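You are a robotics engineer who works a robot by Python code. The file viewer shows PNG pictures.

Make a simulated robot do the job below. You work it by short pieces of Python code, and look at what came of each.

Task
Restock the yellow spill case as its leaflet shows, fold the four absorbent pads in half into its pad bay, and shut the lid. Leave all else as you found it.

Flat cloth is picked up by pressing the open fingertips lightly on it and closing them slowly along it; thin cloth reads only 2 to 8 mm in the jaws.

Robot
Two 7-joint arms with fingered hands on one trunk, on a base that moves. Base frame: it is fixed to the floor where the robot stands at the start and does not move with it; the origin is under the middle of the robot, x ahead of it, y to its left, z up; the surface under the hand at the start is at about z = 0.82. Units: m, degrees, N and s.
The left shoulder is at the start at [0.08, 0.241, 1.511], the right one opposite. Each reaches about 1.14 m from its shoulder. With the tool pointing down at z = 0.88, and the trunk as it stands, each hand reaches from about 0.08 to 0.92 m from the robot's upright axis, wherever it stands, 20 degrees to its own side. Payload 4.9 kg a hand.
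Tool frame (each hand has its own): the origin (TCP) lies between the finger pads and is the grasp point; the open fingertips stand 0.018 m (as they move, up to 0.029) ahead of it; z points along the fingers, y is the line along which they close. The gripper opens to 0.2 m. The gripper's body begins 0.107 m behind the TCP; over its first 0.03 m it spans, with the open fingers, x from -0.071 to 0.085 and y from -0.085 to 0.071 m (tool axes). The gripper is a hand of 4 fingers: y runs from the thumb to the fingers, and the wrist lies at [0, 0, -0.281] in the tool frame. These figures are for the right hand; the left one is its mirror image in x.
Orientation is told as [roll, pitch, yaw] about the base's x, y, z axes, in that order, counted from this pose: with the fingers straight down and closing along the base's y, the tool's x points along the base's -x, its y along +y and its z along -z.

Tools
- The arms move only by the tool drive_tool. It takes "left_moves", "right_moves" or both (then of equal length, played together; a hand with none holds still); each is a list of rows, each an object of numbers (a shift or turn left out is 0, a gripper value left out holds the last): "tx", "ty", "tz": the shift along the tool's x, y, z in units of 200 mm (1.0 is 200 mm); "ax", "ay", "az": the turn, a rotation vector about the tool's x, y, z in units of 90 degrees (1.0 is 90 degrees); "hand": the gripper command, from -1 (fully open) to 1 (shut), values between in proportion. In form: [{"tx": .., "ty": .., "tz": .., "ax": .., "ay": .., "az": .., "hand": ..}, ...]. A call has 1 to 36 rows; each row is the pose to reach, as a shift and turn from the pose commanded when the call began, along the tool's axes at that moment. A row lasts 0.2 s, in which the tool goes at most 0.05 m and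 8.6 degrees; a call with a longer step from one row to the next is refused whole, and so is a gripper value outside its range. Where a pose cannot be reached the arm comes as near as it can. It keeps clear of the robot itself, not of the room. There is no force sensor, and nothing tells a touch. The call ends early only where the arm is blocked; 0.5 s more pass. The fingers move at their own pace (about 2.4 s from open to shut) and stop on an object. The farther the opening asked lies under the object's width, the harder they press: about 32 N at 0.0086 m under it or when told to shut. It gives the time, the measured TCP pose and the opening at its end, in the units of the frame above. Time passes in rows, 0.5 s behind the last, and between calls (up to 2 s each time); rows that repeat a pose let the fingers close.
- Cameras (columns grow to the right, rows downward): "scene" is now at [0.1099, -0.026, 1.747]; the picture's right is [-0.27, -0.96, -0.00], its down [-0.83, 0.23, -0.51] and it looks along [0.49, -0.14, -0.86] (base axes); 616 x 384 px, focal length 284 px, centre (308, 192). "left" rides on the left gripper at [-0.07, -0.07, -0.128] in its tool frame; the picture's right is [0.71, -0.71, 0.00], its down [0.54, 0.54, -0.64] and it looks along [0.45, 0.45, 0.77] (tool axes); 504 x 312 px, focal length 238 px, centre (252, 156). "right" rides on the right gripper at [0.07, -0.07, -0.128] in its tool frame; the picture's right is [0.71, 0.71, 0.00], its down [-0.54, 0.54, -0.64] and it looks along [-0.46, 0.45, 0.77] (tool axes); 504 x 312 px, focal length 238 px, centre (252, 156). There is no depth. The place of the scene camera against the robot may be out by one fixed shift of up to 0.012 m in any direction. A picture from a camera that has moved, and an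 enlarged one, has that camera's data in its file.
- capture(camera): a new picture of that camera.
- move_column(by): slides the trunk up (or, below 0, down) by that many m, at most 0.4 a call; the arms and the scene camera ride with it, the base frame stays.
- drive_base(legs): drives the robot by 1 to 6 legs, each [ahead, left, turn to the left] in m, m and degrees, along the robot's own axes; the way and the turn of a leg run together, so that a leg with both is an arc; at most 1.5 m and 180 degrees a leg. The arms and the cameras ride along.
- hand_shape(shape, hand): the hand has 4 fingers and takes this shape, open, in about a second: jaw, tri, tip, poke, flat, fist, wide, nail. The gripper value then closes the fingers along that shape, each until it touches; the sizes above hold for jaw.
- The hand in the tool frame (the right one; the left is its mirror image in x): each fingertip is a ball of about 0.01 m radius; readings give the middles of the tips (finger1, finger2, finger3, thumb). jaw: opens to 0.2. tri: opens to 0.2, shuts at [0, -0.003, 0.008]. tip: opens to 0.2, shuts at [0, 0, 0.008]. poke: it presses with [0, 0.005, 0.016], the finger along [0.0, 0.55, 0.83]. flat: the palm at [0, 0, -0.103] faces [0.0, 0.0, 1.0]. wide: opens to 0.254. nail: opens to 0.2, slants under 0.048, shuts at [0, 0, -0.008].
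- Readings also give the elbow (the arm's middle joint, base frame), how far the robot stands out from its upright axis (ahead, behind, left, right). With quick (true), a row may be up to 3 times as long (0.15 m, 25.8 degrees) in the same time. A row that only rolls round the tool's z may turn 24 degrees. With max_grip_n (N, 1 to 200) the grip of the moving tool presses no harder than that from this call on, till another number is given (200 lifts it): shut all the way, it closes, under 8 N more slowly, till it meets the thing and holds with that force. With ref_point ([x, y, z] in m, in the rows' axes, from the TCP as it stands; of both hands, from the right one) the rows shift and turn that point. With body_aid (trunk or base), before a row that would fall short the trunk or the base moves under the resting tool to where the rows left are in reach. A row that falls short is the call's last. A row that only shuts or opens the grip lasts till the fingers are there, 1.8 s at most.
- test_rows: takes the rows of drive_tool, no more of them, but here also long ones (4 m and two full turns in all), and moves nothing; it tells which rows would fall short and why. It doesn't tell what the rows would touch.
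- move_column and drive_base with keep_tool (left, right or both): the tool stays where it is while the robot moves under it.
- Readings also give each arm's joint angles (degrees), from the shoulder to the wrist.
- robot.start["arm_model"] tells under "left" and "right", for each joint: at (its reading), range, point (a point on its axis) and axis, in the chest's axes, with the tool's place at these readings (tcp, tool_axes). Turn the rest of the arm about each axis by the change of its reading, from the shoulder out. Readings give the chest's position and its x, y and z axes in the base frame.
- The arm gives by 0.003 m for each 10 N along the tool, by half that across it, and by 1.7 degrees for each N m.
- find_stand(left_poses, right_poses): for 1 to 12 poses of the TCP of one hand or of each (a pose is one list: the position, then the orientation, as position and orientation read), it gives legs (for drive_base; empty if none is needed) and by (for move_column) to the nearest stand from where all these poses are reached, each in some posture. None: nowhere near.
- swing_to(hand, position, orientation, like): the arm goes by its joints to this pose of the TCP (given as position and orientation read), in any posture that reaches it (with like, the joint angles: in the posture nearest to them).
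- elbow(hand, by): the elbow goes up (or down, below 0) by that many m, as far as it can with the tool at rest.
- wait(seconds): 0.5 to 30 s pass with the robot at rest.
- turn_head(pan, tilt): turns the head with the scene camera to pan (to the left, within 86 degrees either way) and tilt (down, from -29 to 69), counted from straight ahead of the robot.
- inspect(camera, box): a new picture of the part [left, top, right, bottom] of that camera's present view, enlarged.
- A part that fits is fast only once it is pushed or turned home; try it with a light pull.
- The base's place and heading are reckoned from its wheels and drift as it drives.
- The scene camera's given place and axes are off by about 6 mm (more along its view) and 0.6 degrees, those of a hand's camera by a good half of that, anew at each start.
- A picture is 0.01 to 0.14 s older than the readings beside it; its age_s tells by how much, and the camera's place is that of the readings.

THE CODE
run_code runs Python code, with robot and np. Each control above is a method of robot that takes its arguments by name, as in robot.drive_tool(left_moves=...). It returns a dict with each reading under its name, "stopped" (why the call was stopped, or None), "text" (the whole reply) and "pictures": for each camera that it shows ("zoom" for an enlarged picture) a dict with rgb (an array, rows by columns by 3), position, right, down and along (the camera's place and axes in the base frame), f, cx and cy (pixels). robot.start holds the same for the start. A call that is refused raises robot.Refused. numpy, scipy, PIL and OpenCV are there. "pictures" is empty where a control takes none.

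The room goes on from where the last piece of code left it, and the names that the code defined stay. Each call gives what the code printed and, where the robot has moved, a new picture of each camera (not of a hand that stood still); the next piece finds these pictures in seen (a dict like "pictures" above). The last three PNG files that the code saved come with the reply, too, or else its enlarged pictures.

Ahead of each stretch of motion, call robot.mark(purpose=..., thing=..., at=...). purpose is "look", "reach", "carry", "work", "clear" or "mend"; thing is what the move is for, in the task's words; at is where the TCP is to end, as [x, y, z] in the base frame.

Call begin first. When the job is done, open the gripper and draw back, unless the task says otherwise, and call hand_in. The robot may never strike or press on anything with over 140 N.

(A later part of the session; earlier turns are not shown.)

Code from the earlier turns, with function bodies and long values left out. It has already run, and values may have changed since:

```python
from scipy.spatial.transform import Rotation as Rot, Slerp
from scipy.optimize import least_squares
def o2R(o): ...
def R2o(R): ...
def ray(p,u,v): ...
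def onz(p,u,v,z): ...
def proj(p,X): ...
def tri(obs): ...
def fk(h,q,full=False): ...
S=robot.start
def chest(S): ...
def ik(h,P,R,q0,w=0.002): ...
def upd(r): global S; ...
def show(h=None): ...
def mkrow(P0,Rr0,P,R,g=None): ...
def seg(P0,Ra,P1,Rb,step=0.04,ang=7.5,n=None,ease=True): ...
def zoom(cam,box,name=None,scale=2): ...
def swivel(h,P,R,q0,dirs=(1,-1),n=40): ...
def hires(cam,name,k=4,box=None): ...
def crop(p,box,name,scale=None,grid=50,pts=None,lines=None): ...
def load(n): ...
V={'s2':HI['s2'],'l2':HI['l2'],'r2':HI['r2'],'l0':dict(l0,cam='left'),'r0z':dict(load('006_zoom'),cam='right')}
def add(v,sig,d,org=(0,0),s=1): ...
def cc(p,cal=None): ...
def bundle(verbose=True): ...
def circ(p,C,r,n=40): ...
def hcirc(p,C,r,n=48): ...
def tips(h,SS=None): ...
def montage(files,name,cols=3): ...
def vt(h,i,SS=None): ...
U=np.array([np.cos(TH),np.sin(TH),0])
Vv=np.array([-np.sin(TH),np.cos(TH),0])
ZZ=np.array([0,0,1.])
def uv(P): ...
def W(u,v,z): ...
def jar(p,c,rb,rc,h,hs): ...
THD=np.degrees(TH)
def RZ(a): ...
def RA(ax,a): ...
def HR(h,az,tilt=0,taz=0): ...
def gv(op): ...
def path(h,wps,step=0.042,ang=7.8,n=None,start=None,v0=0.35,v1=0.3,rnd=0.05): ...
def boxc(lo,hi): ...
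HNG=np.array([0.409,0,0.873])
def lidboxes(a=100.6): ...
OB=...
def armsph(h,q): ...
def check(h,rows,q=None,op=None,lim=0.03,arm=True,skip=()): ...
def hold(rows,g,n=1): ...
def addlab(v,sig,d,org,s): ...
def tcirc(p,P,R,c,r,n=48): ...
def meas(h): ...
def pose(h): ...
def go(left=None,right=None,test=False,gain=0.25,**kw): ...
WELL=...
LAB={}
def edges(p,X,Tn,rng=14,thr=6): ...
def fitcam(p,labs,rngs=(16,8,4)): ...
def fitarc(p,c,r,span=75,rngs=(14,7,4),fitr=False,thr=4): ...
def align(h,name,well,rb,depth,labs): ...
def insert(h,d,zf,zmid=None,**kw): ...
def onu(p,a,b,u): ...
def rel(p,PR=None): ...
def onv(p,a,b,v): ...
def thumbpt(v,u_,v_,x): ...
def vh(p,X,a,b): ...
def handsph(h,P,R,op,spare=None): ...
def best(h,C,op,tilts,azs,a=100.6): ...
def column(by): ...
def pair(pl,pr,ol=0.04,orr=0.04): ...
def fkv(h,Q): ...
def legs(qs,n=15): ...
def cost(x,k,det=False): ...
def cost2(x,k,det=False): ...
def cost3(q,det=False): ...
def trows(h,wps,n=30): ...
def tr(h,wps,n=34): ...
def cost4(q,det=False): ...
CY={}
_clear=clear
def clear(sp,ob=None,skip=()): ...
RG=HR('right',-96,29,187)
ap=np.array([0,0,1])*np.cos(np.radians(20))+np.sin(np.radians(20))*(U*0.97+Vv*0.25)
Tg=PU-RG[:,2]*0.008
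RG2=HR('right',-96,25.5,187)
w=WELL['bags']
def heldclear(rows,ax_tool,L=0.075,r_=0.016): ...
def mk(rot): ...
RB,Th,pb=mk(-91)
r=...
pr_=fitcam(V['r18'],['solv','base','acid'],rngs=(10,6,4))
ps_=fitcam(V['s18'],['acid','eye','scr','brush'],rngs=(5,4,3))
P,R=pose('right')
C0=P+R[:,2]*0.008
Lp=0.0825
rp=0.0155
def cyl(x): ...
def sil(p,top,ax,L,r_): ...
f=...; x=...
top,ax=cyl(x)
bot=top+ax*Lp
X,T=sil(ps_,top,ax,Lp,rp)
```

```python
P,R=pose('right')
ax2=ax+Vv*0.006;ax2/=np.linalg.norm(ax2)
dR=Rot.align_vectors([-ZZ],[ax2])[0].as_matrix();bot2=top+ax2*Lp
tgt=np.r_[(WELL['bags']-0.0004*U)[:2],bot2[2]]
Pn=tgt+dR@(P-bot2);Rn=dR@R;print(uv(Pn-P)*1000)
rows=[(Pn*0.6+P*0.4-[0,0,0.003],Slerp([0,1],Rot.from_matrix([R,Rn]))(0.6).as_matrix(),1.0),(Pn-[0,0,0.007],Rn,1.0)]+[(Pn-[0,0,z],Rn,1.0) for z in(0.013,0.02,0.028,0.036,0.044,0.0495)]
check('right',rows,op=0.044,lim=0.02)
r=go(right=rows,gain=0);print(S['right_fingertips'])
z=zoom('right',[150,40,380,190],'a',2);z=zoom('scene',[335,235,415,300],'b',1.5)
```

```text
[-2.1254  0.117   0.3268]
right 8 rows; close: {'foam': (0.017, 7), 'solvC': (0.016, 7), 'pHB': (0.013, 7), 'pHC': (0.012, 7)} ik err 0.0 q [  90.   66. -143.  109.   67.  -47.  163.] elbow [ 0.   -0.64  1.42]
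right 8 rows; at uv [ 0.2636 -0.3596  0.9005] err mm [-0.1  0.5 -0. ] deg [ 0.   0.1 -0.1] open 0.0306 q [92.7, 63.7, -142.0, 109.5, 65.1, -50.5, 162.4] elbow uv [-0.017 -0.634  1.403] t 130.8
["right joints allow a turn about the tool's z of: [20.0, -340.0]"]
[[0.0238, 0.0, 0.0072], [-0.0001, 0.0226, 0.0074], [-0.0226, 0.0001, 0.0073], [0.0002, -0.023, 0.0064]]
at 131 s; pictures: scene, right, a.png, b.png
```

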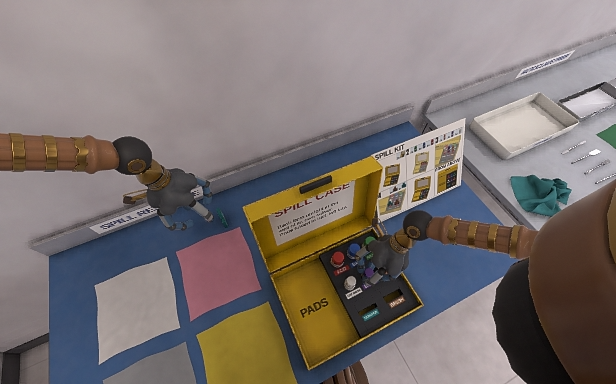

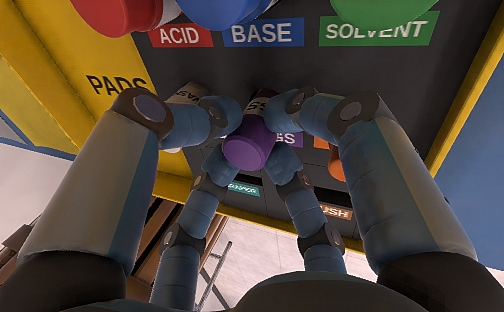

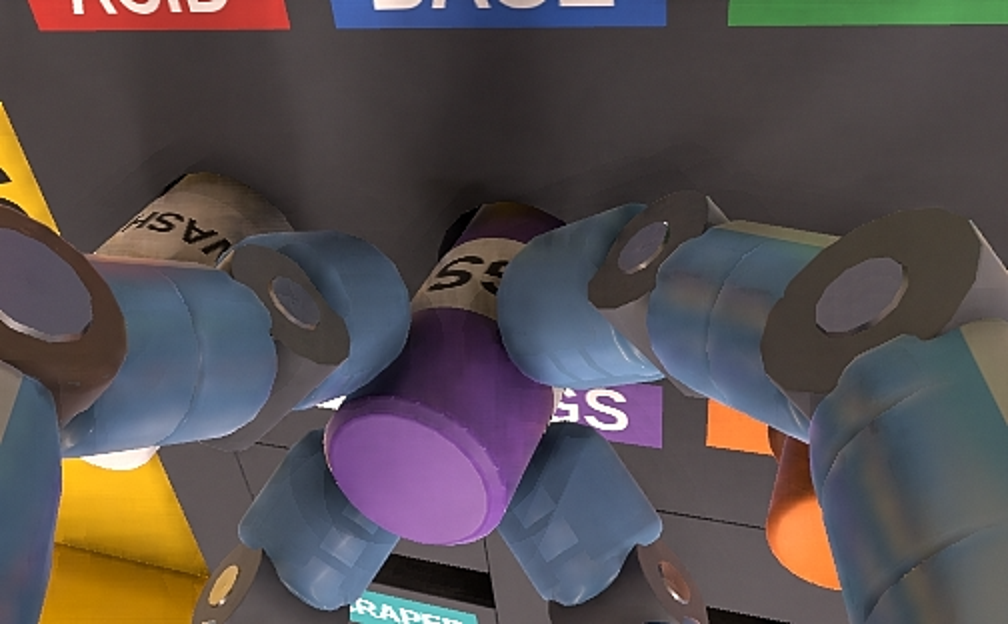

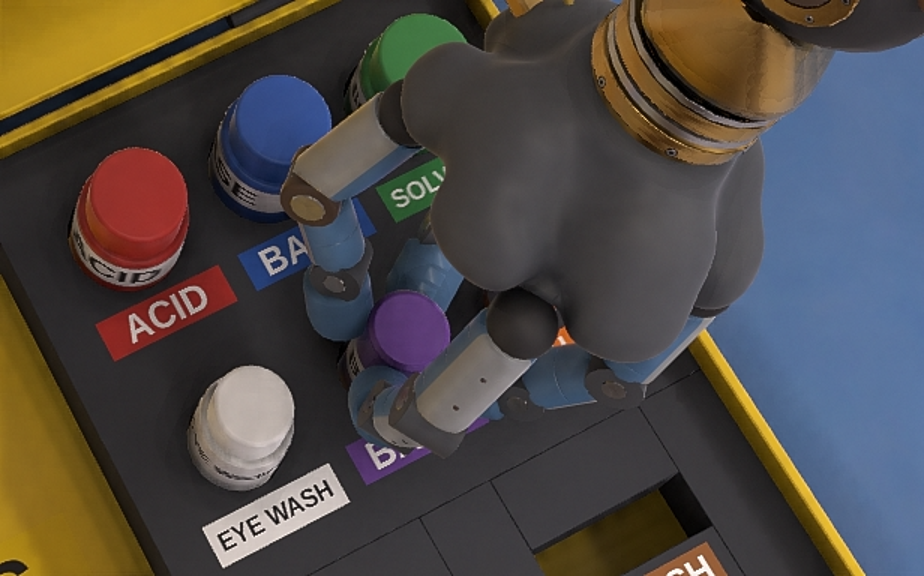

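```python
robot.mark(purpose='clear',thing='purple bags roll',at=(pose('right')[0]+[0,0,0.08]).tolist())
r=go(right=[(*pose('right'),gv(0.044))],gain=0.2)
c=uv(WELL['bags']);CY['bags']=(c[0],c[1],0.0156,0.91)
A0=100.6
def lidpt(a,s_,d_,v_): ar=np.radians(a);return W(HNG[0]-s_*np.cos(ar)+d_*np.sin(ar),v_,HNG[2]+s_*np.sin(ar)+d_*np.cos(ar))
def cage(a,back=0):
    R=RA(Vv,a-90)@HR('right',-90,30,90);return lidpt(a,0.27,0.0295,-0.41)-R[:,2]*(0.008+back),R
P,R=pose('right')
pc=path('right',[(P-R[:,2]*0.05+[0,0,0.02],),(W(0.28,-0.50,1.10),HR('right',-150,25,90)),(W(0.36,-0.53,1.27),HR('right',-110,28,90),gv(0.12)),cage(A0,0.12),cage(A0,0)],rnd=0.035)
q=check('right',pc,op=0.12,lim=0.03,skip=list(CY)+['foam']);check('right',pc[:5],op=0.044,arm=False)
A1=68
arc=[(*cage(a),gv(0.106)) for a in A0+(A1-A0)*np.array([0,0.03,0.1,0.2,0.33,0.47,0.61,0.74,0.85,0.94,1])]
for x_ in arc[::5]: q,e,el=ik('right',x_[0],x_[1],q);print(q.round(),round(e,3),uv(el).round(2))
r=go(right=pc+arc,test=True)
print(uv(cage(A0)[0]),uv(cage(A1)[0]))
ob=dict(OB,**lidboxes(A1));BRc=W(0.5092,-0.176,0.889)
for tl in(0,5,8,12):
    R=HR('left',-92,tl,180);cl=clear(handsph('left',BRc-R[:,2]*0.008,R,0.042),ob);print(tl,min(cl,key=cl.get),round(min(cl.values()),4))
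```

```text
right 1 rows; at uv [ 0.2635 -0.3598  0.9008] err mm [-0.2  0.3  0.3] deg [-0.   0.1 -0.1] open 0.0445 q [92.7, 63.7, -142.0, 109.6, 65.1, -50.6, 162.4] elbow uv [-0.017 -0.634  1.403] t 132.0
["right joints allow a turn about the tool's z of: [20.0, -340.0]"]
right 20 rows; close: {'lid_top': (0.008, 19), 'lid_R': (0.008, 17), 'lid_F': (0.008, 18)} ik err 0.0 q [  69.   77. -110.   97.  107.  -72.   60.] elbow [ 0.16 -0.66  1.52]
right 5 rows; close: {'solvC': (0.027, 0), 'pHB': (0.021, 0), 'pHC': (0.012, 0), 'eyeC': (0.029, 0), 'bags': (0.003, 0)} ik err 0 q [  93.   64. -142.  110.   65.  -51.  162.] elbow 
[  69.   77. -110.   97.  107.  -72.   60.] 0.0 [ 0.16 -0.66  1.52]
[  88.   77. -114.  116.   97.  -61.   57.] 0.0 [ 0.02 -0.68  1.52]
[ 107.   80. -126.  128.   90.  -43.   41.] 0.0 [-0.13 -0.65  1.53]
31 rows: every row is in reach
right fingertips at the last pose, as now bent (base frame): [[0.412, -0.326, 1.153], [0.426, -0.362, 1.133], [0.386, -0.368, 1.116], [0.372, -0.332, 1.137]]
[ 0.4889 -0.414   1.1398] [ 0.3326 -0.414   1.1408]
0 lid_top -0.0007
5 lid_top 0.0056
8 lid_top 0.0095
12 lid_B 0.0124
at 132 s; pictures: scene, right
```

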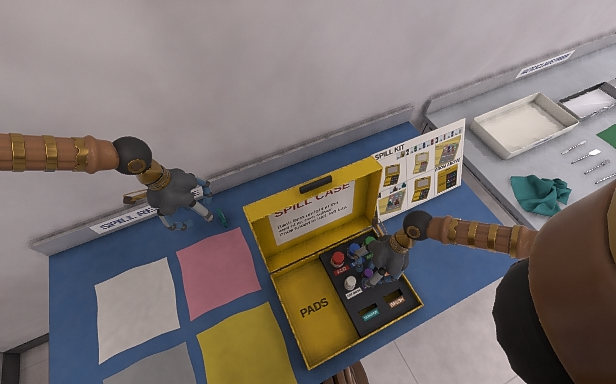

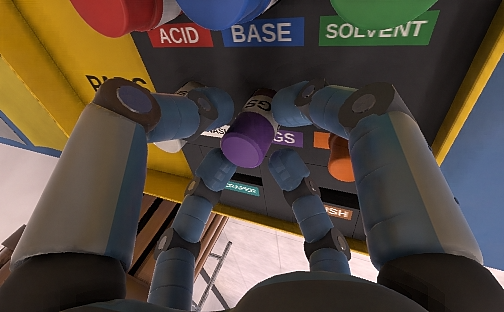

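```python
def cage(a,back=0):
    R=RA(Vv,(A0-90)+(a-A0)*0.65)@HR('right',-90,30,90);return lidpt(a,0.27,0.0295,-0.41)-R[:,2]*(0.008+back),R
robot.mark(purpose='reach',thing='lid',at=cage(A0)[0].tolist())
pc1=pc[:-4]
r=go(right=pc)
print(S['right_fingertips'],[uv(t).round(3).tolist() for t in tips('right')])
z=zoom('scene',[280,130,440,260],'a',1.5)
```

```text
right 20 rows; at uv [ 0.4873 -0.4133  1.1394] err mm [-1.6  0.7 -0.4] deg [ 0. -0. -0.] open 0.119 q [69.5, 78.7, -111.6, 98.4, 108.4, -70.2, 60.2] elbow uv [ 0.156 -0.674  1.531] t 136.6
["right joints allow a turn about the tool's z of: [140.0, -230.0]"]
[[0.07, 0.0002, 0.0077], [-0.0001, 0.0691, 0.0082], [-0.0691, 0.0001, 0.0075], [-0.0005, -0.0691, 0.0087]] [[0.539, -0.367, 1.148], [0.53, -0.452, 1.099], [0.434, -0.452, 1.118], [0.442, -0.367, 1.165]]
at 137 s; pictures: scene, right, a.png
```

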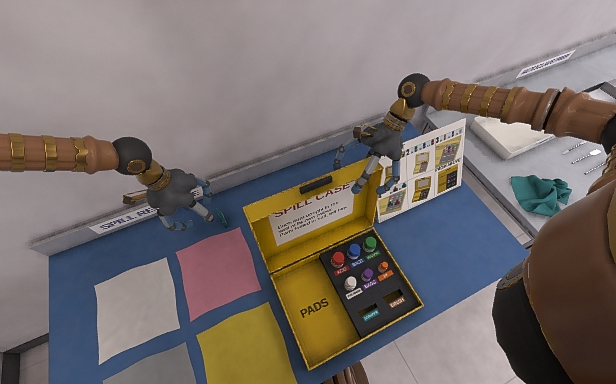

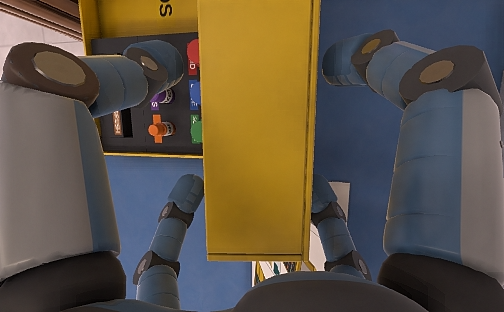

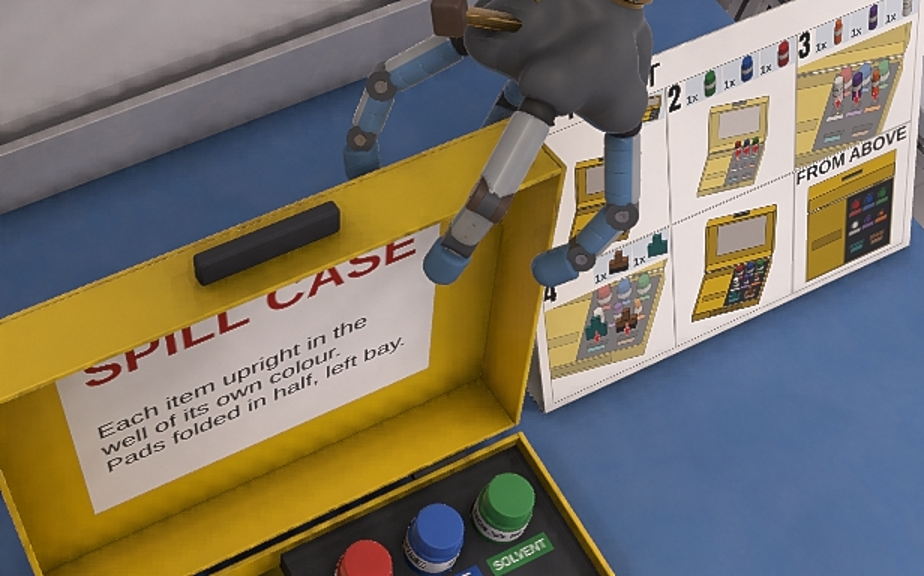

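```python
arc=[(*cage(a),gv(0.108)) for a in A0+(A1-A0)*np.array([0.01,0.04,0.1,0.19,0.3,0.42,0.54,0.66,0.77,0.87,0.95,1])]
RBr=HR('left',-92,10,180);Tb=BRc-RBr[:,2]*0.008
pl=path('left',[(W(0.64,-0.02,1.07),),(W(0.62,-0.15,1.02),RBr,gv(0.046))],n=len(arc))
check('left',pl,op=0.05);pair(pl,arc,0.05,0.11)
robot.mark(purpose='work',thing='lid, tipped forward to free the brush',at=arc[-1][0].tolist())
r=go(left=pl,right=arc,max_grip_n=10)
V['s19']=hires('scene','s19',box=[200,100,460,380]);s=cc(V['s19'])
def lidlines(p,a): return [proj(p,np.array([lidpt(a,*x) for x in L])) for L in([(0,0,-0.057),(0.31,0,-0.057),(0.31,0,-0.476),(0,0,-0.476)],[(0.31,0,-0.057),(0.31,0.059,-0.057),(0.31,0.059,-0.476),(0.31,0,-0.476)])]
crop(V['s19'],[850,500,1850,1536],'a',1,100,lines=lidlines(s,A1)+[proj(s,np.r_[L,L[:1]]) for L in LAB.values()])
```

```text
left 12 rows; close: {} ik err 0.0 q [   8.   80. -123.   73.  101.  -59.  -65.] elbow [0.56 0.18 1.53]
arms apart (0.253, 10)
left 12 rows; at uv [ 0.6189 -0.1514  1.0202] err mm [-1.1 -1.4  0.2] deg [ 0.1  0.  -0.4] open 0.0456 q [8.3, 79.8, -122.7, 73.5, 100.0, -58.5, -65.2] elbow uv [0.555 0.18  1.535] t 140.2
right 12 rows; at uv [ 0.3344 -0.4135  1.1398] err mm [ 0.5  0.5 -1.4] deg [ 0.3 -0.1  0.2] open 0.1082 q [101.1, 79.9, -122.2, 126.6, 90.9, -53.1, 51.4] elbow uv [-0.086 -0.672  1.529] t 140.2
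["left joints allow a turn about the tool's z of: [100.0, -240.0]", "right joints allow a turn about the tool's z of: [120.0, -220.0]"]
a origin 850 500 scale 1
at 140 s; pictures: scene, right, left, a.png
```

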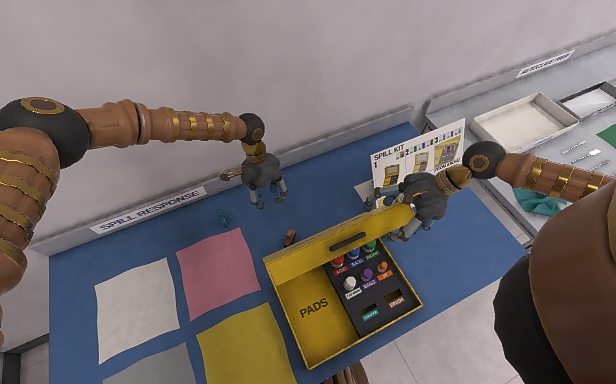

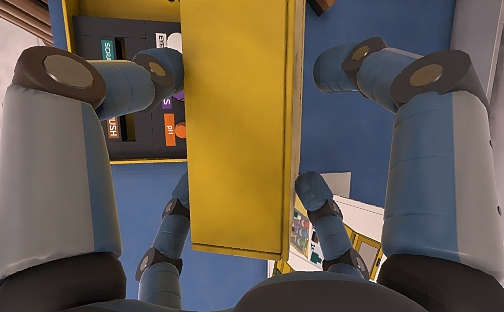

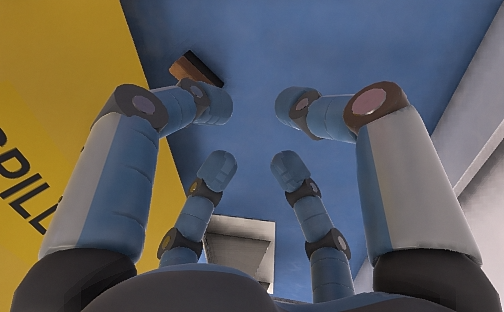

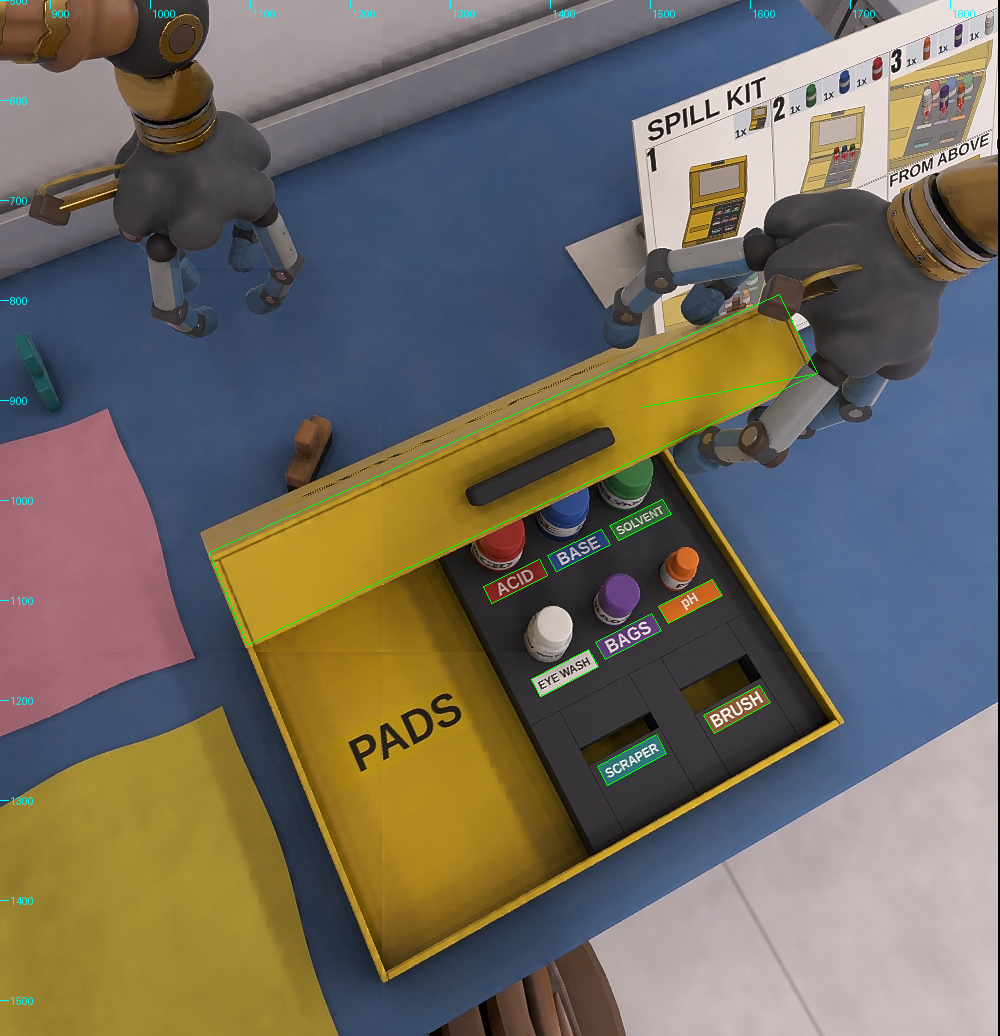

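```python
OB.update(lidboxes(68))
pl=path('left',[(Tb-RBr[:,2]*0.09+0.01*U,RBr),(Tb-RBr[:,2]*0.05,RBr)],step=0.035,rnd=0.03)
check('left',pl+[(Tb,RBr,0.5)],op=0.046)
robot.mark(purpose='reach',thing='brush',at=Tb.tolist())
r=go(left=pl)
V['l20']=hires('left','l20',box=[130,0,370,230]);l=rel(V['l20'])
def boxlines(p,c,ang,hx,hy,z0,z1,R=None):
    a=np.cos(np.radians(ang))*U+np.sin(np.radians(ang))*Vv;b=np.cross(ZZ,a);c=np.r_[c[:2],0]
    ring=lambda z:[c+a*hx*i+b*hy*j+ZZ*z for i,j in((1,1),(1,-1),(-1,-1),(-1,1),(1,1))]
    A,B=ring(z0),ring(z1);return [proj(p,np.array(A)),proj(p,np.array(B))]+[proj(p,np.array([A[i],B[i]])) for i in range(4)]
crop(V['l20'],[780,130,1260,660],'a',2,50,lines=boxlines(l,BRc,-47,0.0322,0.0098,0.8215,0.865)+boxlines(l,BRc,-47,0.012,0.008,0.865,0.904))
```

```text
left 7 rows; close: {'lid_top': (0.01, 6), 'lid_B': (0.01, 6)} ik err 0.0 q [   1.   69. -128.   71.   92.  -50.  -55.] elbow [0.52 0.13 1.45]
left 6 rows; at uv [ 0.5196 -0.1761  0.9461] err mm [ 0.3 -0.1 -0. ] deg [ 0.2  0.1 -0.4] open 0.0457 q [3.3, 74.9, -127.6, 77.7, 93.1, -51.1, -52.7] elbow uv [0.538 0.144 1.49 ] t 141.8
["left joints allow a turn about the tool's z of: [120.0, -230.0]"]
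a origin 780 130 scale 2
at 142 s; pictures: scene, left, a.png
```

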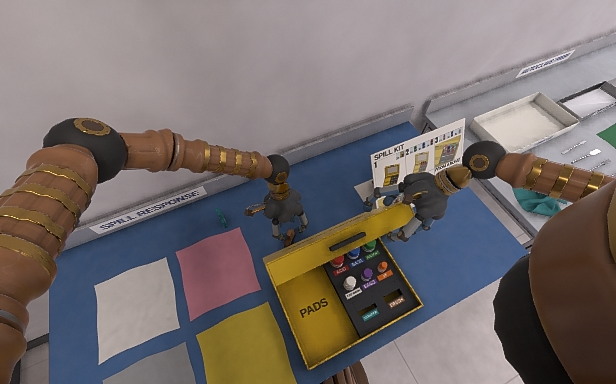

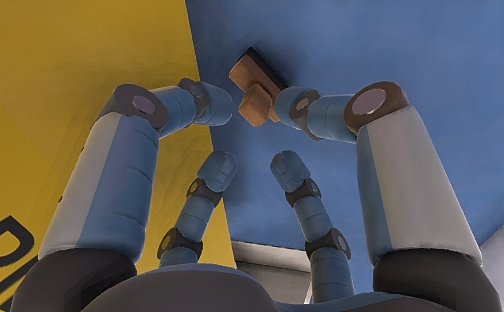

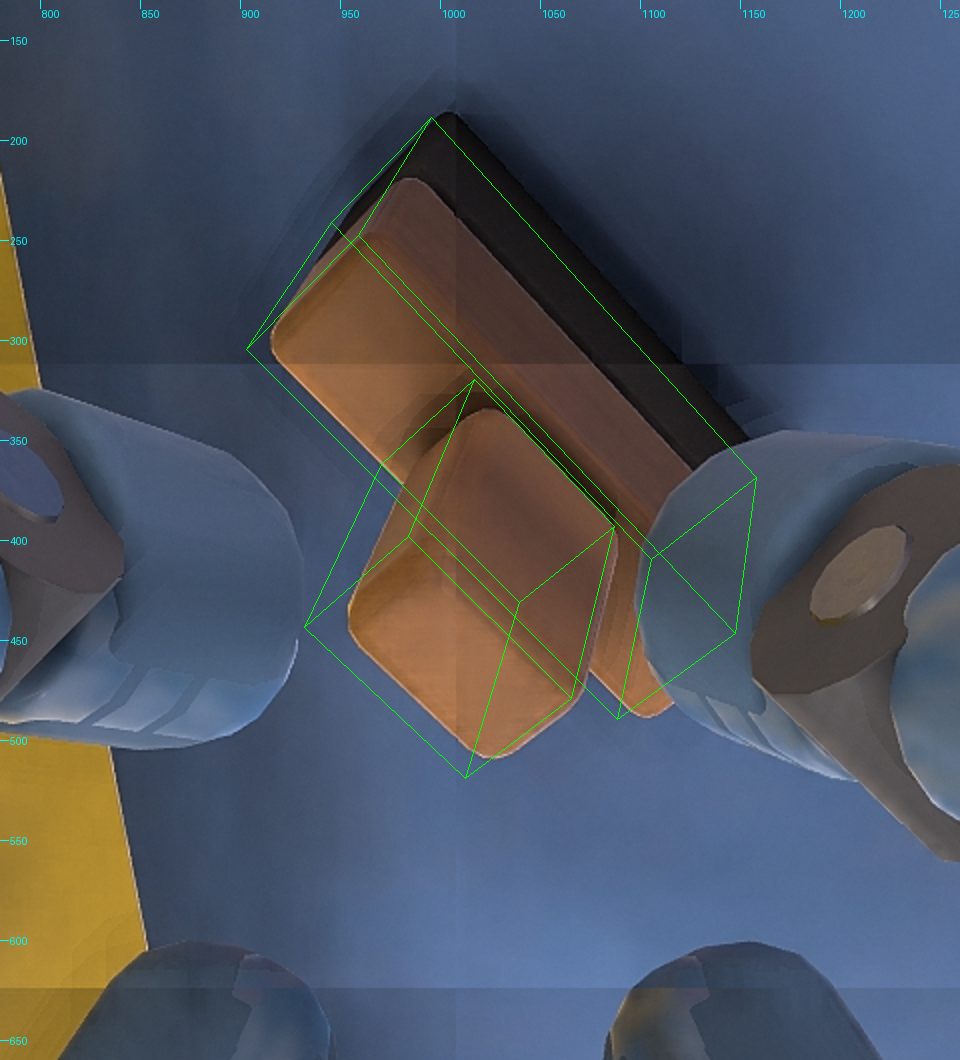

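```python
BRc=W(0.5092+0.0018,-0.176+0.001,0.890);Tb=BRc-RBr[:,2]*0.008
r=go(left=hold(path('left',[(Tb,RBr)],step=0.018),1.0),max_grip_n=14);print(S['left_fingertips'])
V['l21']=hires('left','l21',box=[130,0,370,230]);l=rel(V['l21'])
crop(V['l21'],[780,180,1260,720],'a',2,50,lines=boxlines(l,BRc,-47,0.0322,0.0098,0.8215,0.865)+boxlines(l,BRc,-47,0.011,0.007,0.865,0.904))
```

```text
left 6 rows; at uv [ 0.512  -0.1743  0.8981] err mm [-0.4  0.7  0.2] deg [-0.1 -0.2  0.1] open 0.0166 q [3.2, 68.6, -126.0, 72.4, 88.7, -51.1, -53.8] elbow uv [0.52  0.146 1.444] t 144.7
["left joints allow a turn about the tool's z of: [110.0, -230.0]"]
[[-0.0198, -0.0002, 0.0064], [0.0001, 0.0152, 0.0067], [0.0184, 0.0001, 0.008], [-0.0006, -0.014, 0.0075]]
a origin 780 180 scale 2
at 145 s; pictures: scene, left, a.png
```

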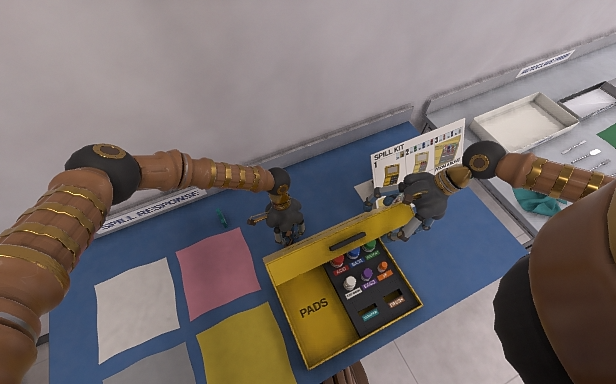

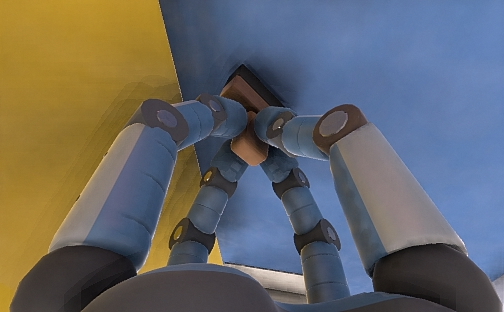

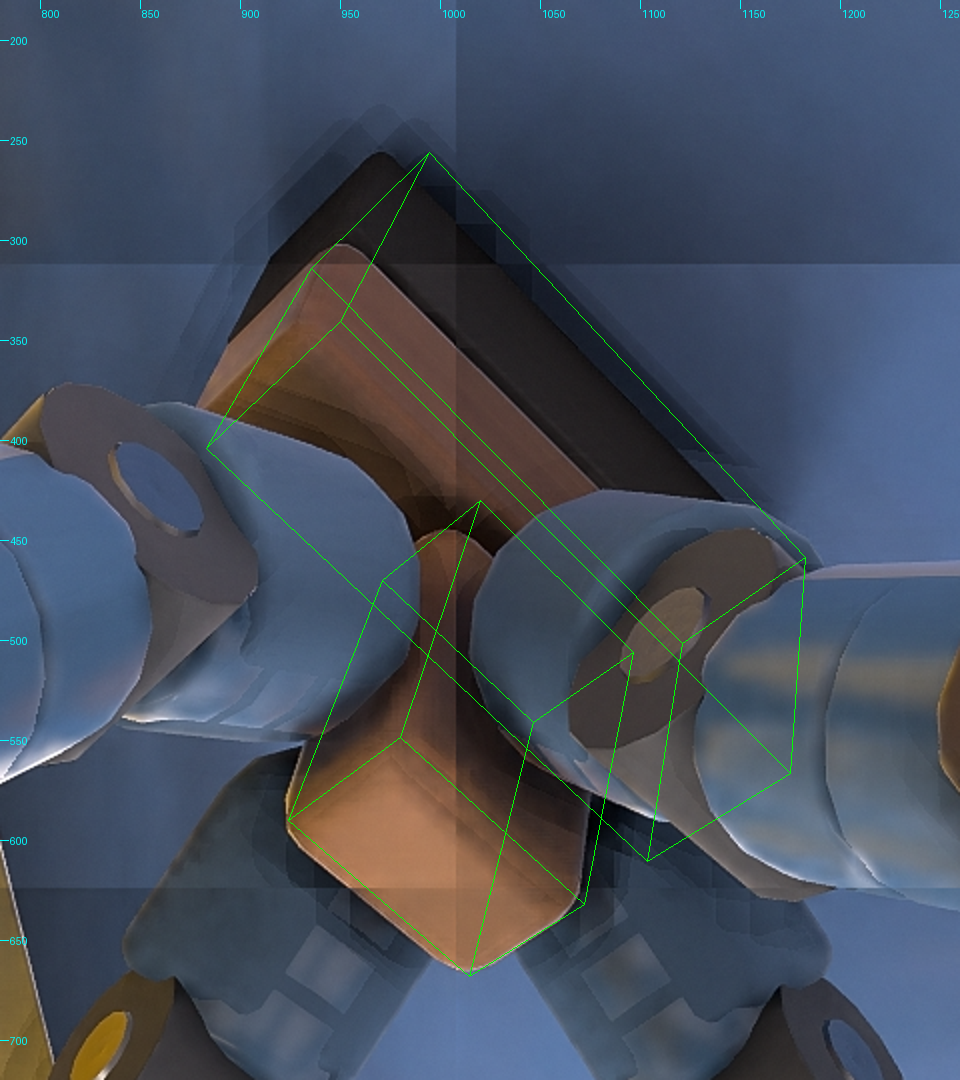

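```python
RB2=HR('left',-92,4,180);RBs=RZ(-43)@RB2;w=WELL['brush']
pl=path('left',[(Tb-RBr[:,2]*0.05,RBr),(W(0.61,-0.12,1.01),RB2),(W(0.64,0.03,1.04),),(W(0.55,0.12,1.04),RZ(-10)@RB2),(W(0.36,0.12,1.04),RZ(-20)@RB2)],rnd=0.035,v1=0.5)
back=[(*cage(A1),gv(0.108))]*6+[(*cage(a),gv(0.108)) for a in A1+(A0+0.5-A1)*np.array([0.03,0.1,0.2,0.31,0.43,0.55,0.66,0.77,0.86,0.93,0.98,1])]
print(len(pl),len(back))
for i,(x_,y_) in enumerate(zip(pl+[pl[-1]]*5,back)):
    a=A1 if i<6 else min(A0,A1+(i-4)*3.6);cl=_clear(handsph('left',x_[0],x_[1],0.02),lidboxes(a));print(i,round(min(cl.values()),3),end='; ')
print()
robot.mark(purpose='carry',thing='brush',at=[float(w[0]),float(w[1]),0.903])
r=go(left=pl,right=back);OB.update(lidboxes(A0))
V['s22']=hires('scene','s22',box=[200,100,460,380]);s=cc(V['s22'])
crop(V['s22'],[850,500,1850,1536],'a',1,100,lines=lidlines(s,A0)+[proj(s,np.r_[L,L[:1]]) for L in LAB.values()])
```

```text
16 18
0 0.032; 1 0.058; 2 0.092; 3 0.126; 4 0.151; 5 0.163; 6 0.156; 7 0.155; 8 0.137; 9 0.124; 10 0.128; 11 0.124; 12 0.111; 13 0.109; 14 0.113; 15 0.122; 16 0.122; 17 0.122; 
left 18 rows; at uv [0.359  0.1211 1.0355] err mm [-1.   1.1 -4.5] deg [-0.1  0.1 -0.1] open 0.0162 q [44.8, 80.8, -140.5, 133.4, 48.8, -63.4, -45.1] elbow uv [0.489 0.452 1.525] t 149.5
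right 18 rows; at uv [ 0.4914 -0.4136  1.1411] err mm [0.1 0.4 2. ] deg [-0.1 -0.  -0.2] open 0.1077 q [68.6, 79.2, -111.8, 97.6, 109.1, -70.3, 60.3] elbow uv [ 0.163 -0.668  1.533] t 149.5
["left joints allow a turn about the tool's z of: [130.0, -270.0]", "right joints allow a turn about the tool's z of: [140.0, -230.0]"]
a origin 850 500 scale 1
at 150 s; pictures: scene, right, left, a.png
```

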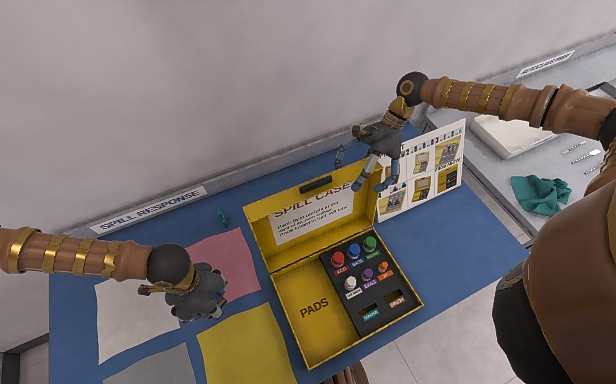

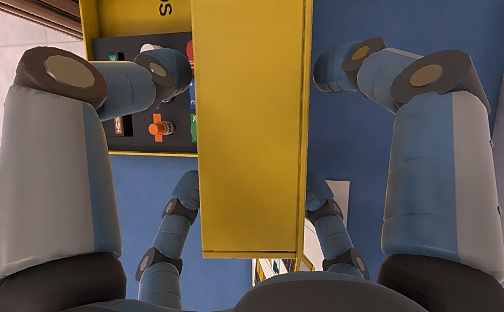

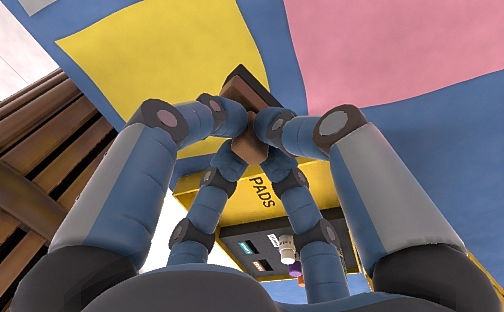

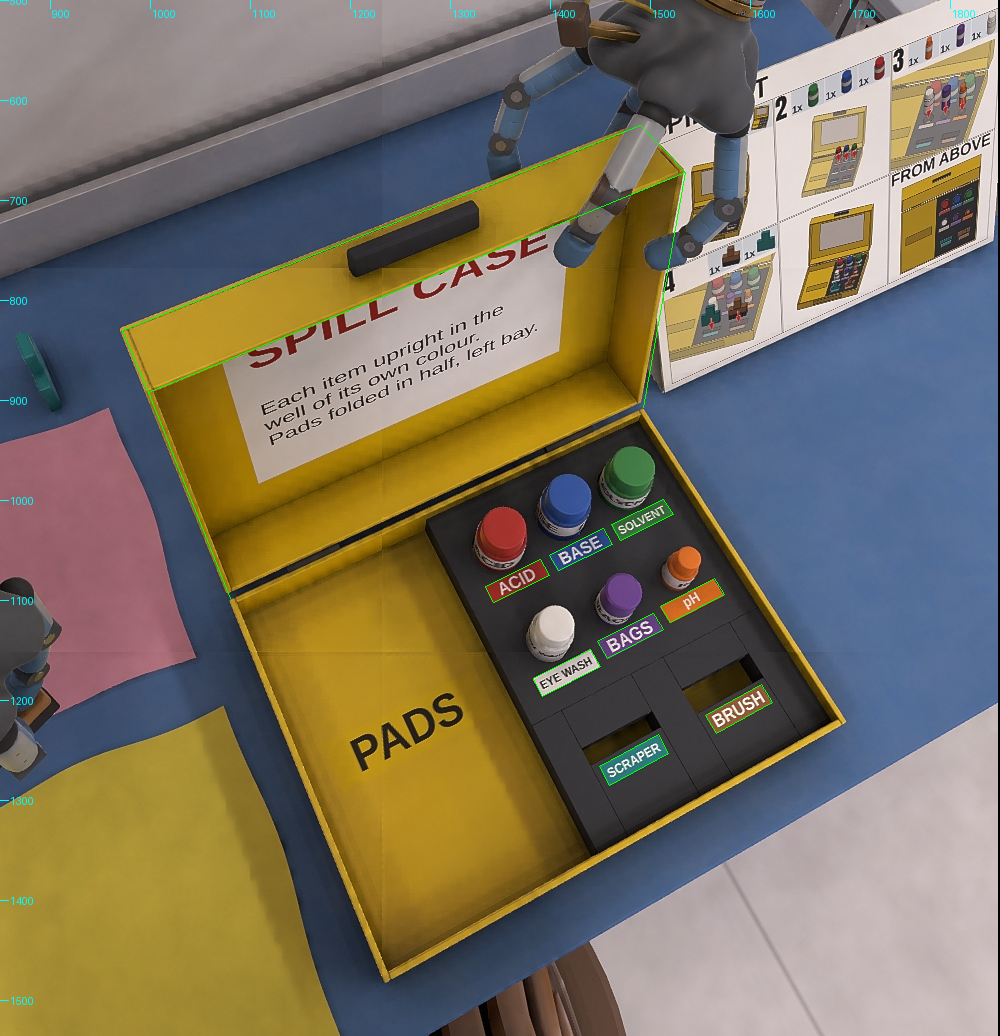

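```python
Th=np.r_[w[:2],0.9445]-RBs[:,2]*0.008
pl=path('left',[(W(0.27,-0.02,1.03),RZ(-28)@RB2),(W(0.19,-0.25,1.02),RZ(-38)@RB2),(Th+[0,0,0.04],RBs),(Th,RBs)],rnd=0.04)
P,R=pose('right')
pr=[(P,R,gv(0.12))]+path('right',[(P-R[:,2]*0.11,R,gv(0.12)),(W(0.44,-0.66,1.24),HR('right',-60,10,60),gv(0.08))],rnd=0.03);pr=[(a,b,min(c,gv(0.12)) if i<5 else c) for i,(a,b,c) in enumerate(pr)]
check('left',pl,op=0.02);check('right',pr,op=0.12);pair(pl,pr,0.02,0.12);r=go(left=pl,right=pr,test=True)
if 'every row' in r['text']:
    r=go(left=pl,right=pr);print(S['left_fingertips'])
    V['l23']=hires('left','l23');V['s23']=hires('scene','s23',box=[250,150,460,380])
    crop(V['l23'],[400,0,1700,1000],'a',1,50);crop(V['s23'],[1300,900,1800,1400],'b',2,50)
```

```text
left 16 rows; close: {} ik err 0.0 q [-37.  58. -99.  67.  66. -72. -60.] elbow [ 0.35 -0.07  1.39]
right 11 rows; close: {'lid_top': (0.01, 0), 'lid_R': (0.006, 2), 'lid_F': (0.006, 1)} ik err 0.0 q [  89.   90. -105.  103.   96.  -70.   17.] elbow [ 0.01 -0.7   1.62]
arms apart (0.21, 14)
16 rows: every row is in reach
left fingertips at the last pose, as now bent (base frame): [[0.231, -0.353, 0.947], [0.22, -0.375, 0.946], [0.237, -0.389, 0.944], [0.248, -0.37, 0.945]]
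right fingertips at the last pose, as now bent (base frame): [[0.55, -0.512, 1.244], [0.608, -0.581, 1.236], [0.539, -0.637, 1.222], [0.482, -0.569, 1.23]]
left 16 rows; at uv [ 0.1706 -0.4059  0.9537] err mm [1.2 1.3 1.2] deg [-0.2 -0.2  0. ] open 0.0163 q [-34.9, 56.8, -98.7, 70.0, 64.0, -72.7, -59.1] elbow uv [ 0.354 -0.066  1.379] t 153.9
right 16 rows; at uv [ 0.4385 -0.6597  1.2413] err mm [-1.5  0.3  1.3] deg [-0.2 -0.2 -0.1] open 0.0798 q [89.2, 90.6, -104.5, 105.3, 94.9, -69.7, 19.3] elbow uv [ 0.008 -0.7    1.623] t 153.9
["left joints allow a turn about the tool's z of: [110.0, -250.0]", "right joints allow a turn about the tool's z of: [170.0, -190.0]"]
[[-0.0198, -0.0002, 0.0064], [0.0001, 0.0152, 0.0067], [0.0183, 0.0001, 0.0074], [0.0008, -0.0139, 0.0067]]
a origin 400 0 scale 1
b origin 1300 900 scale 2
at 154 s; pictures: scene, right, left, a.png, b.png
```

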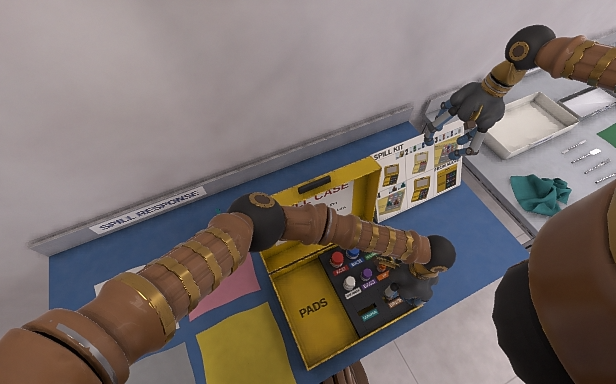

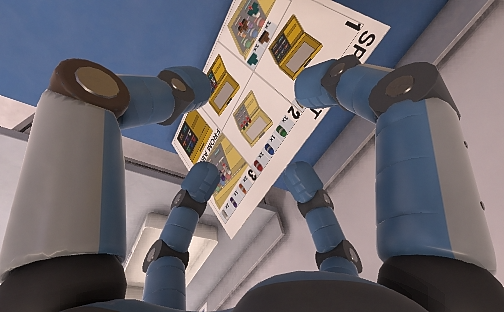

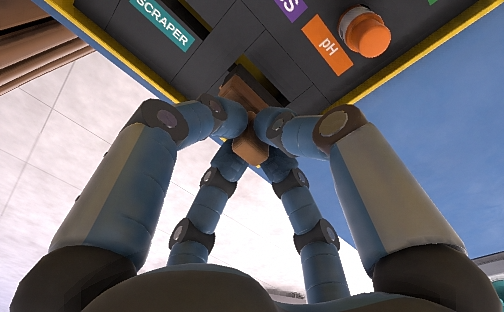

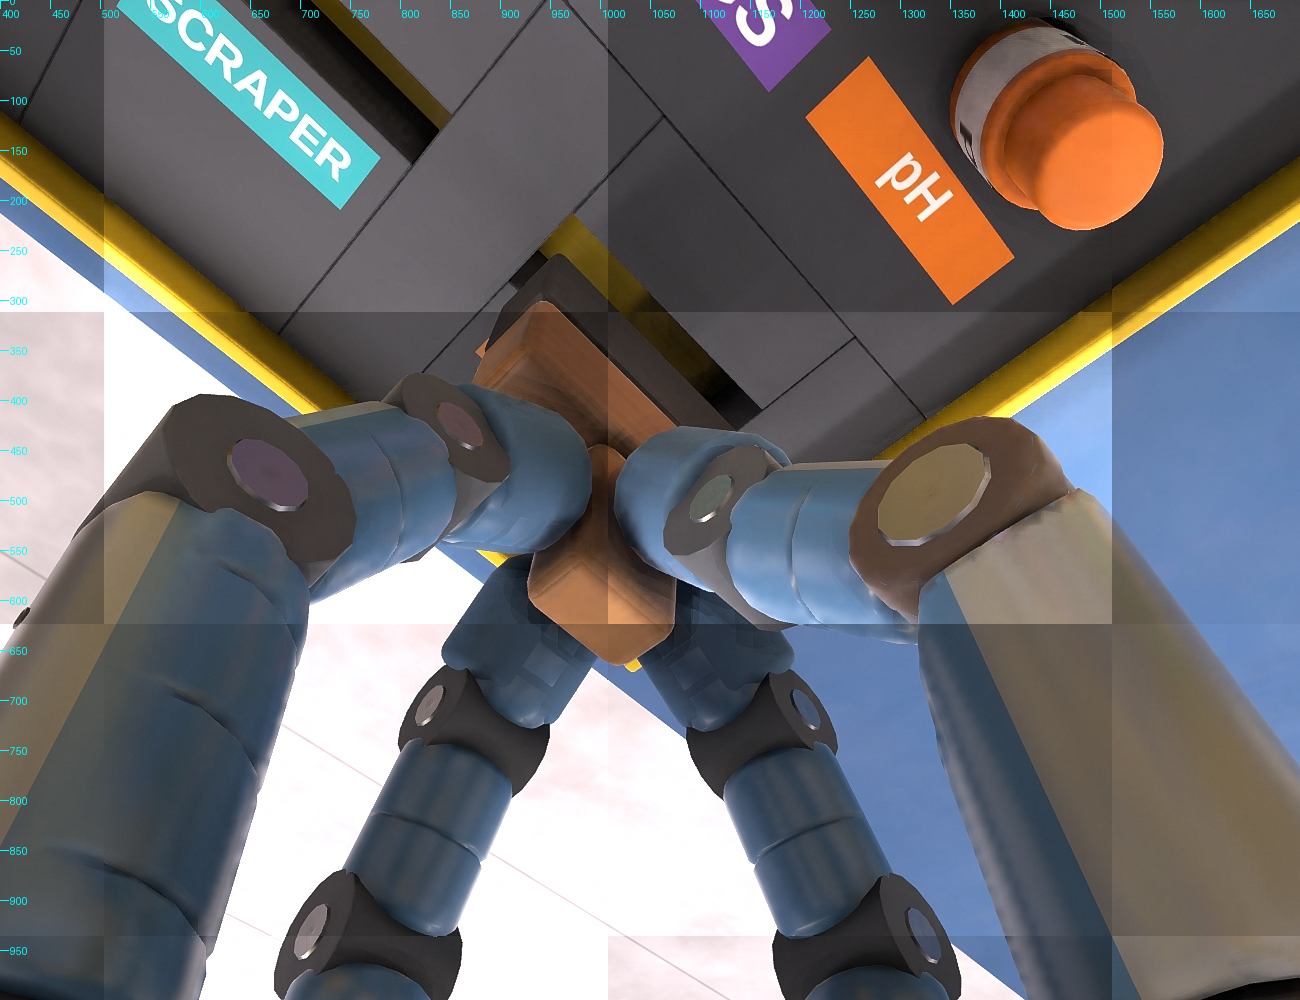

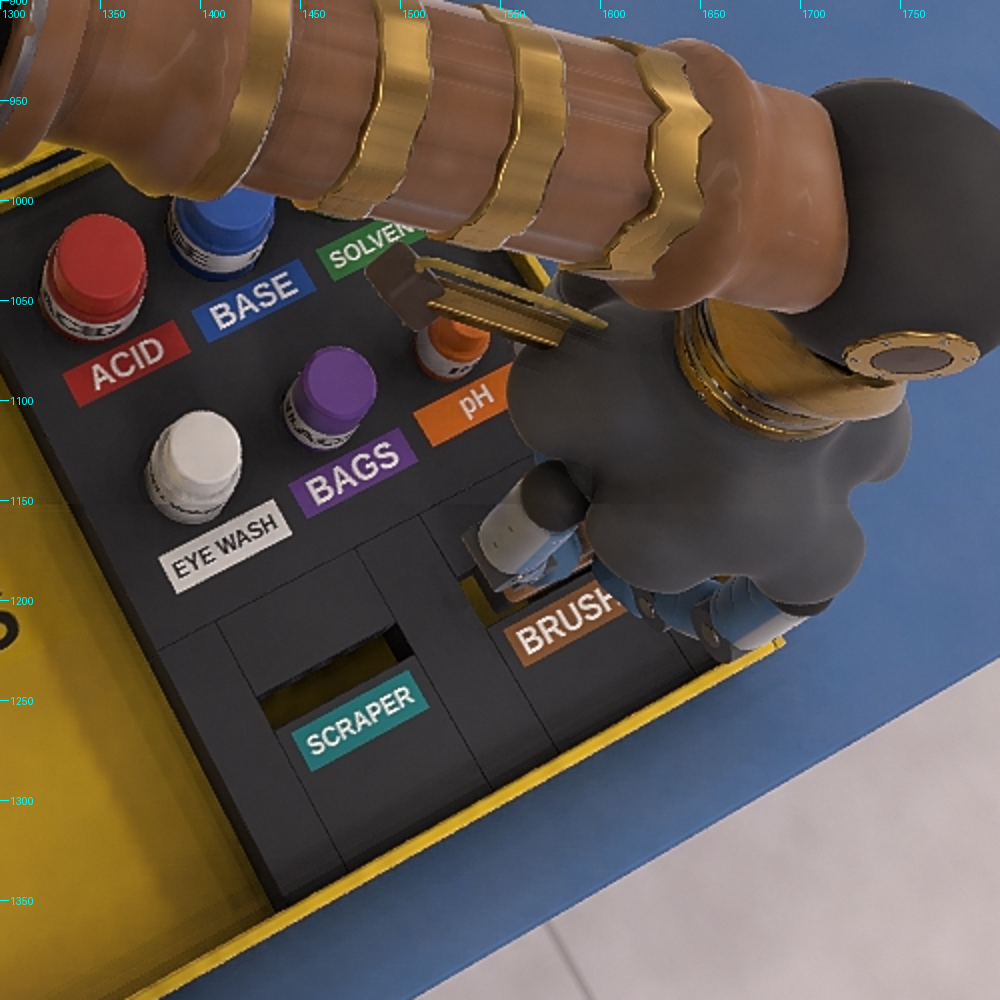

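```python
def linefit(p,obs,edgef,x0,prior):
    """obs: {edge:[(u,v),..]}; edgef(x)->{edge:(A,B)}"""
    def f(x):
        Ed=edgef(x);r=[]
        for k,pts in obs.items():
            a,b=proj(p,np.array(Ed[k]));n=np.array([a[1]-b[1],b[0]-a[0]]);n/=np.linalg.norm(n);r+=list((np.array(pts)-a)@n)
        return np.r_[r,prior(x)]
    so=least_squares(f,x0,x_scale=0.001,loss='soft_l1');print('res',so.fun.round(1));return so.x,np.sqrt(np.diag(np.linalg.inv(so.jac.T@so.jac)))
def bedges(dm,C,Rb):
    hx,hy,zb,ha,hb,zt,cr=dm;T=lambda *q:C+Rb@np.array(q)
    return dict(E1=(T(-hx,hy,0),T(hx,hy,0)),E2=(T(-hx,hy,0),T(-hx,-hy,0)),E3=(T(-hx,hy,zb),T(hx,hy,zb)),E4=(T(-hx,hy,zb),T(-hx,-hy,zb)),E5=(T(-ha,-hb,zt),T(ha,-hb,zt)),E6=(T(ha,-hb,zt),T(ha,hb,zt)),E7=(T(-ha+cr,-hb+cr,0.045),T(-ha+cr,-hb+cr,zt)),E8=(T(ha-cr,hb-cr,0.045),T(ha-cr,hb-cr,zt)))
def cv_(d,org,s): return {k:[(org[0]+a/s,org[1]+b/s) for a,b in v] for k,v in d.items()}
o20=cv_(dict(E1=[(465,123),(600,275),(745,437)],E2=[(430,120),(345,218)],E3=[(425,185),(550,318),(688,465)],E4=[(395,185),(330,255)],E5=[(360,640),(470,748)],E6=[(515,752),(565,710)],E7=[(400,490),(355,590)],E8=[(615,560),(588,670)]),(780,130),2)
l=rel(V['l20'],(Tb-RBr[:,2]*0.05-0.0018*U-0.001*Vv+[0,0,-0.001],RBr))
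d0=np.array([0.0322,0.0100,0.024,0.011,0.007,0.0825,0.0008])
x,sd=linefit(l,o20,lambda x:bedges(x[3:],W(x[0],x[1],0.8215),RZ(THD+np.degrees(x[2]))),np.r_[0.511,-0.175,np.radians(-47),d0],lambda x:(x[3:]-d0)/[0.0004,0.0004,0.002,0.001,0.001,0.001,0.0005])
print(x[:2],np.degrees(x[2]),x[3:]);DM=x[3:]
crop(V['l23'],[850,190,1200,690],'a',2.4,50)
```

```text
res [-0.8  0.2  0.9  2.4 -0.6  0.5  0.  -0.5  0.4 -0.4 -0.9  0.9  0.9 -0.8 -0.2  0.1 -0.3  0.   0.8 -0.4  0.2  0.7  0.3  0.  -0.4]
[ 0.5118 -0.175 ] -46.51232466769287 [0.0325 0.0098 0.0244 0.0117 0.0073 0.0825 0.0006]
a origin 850 190 scale 2.4
at 154 s; pictures: a.png
```

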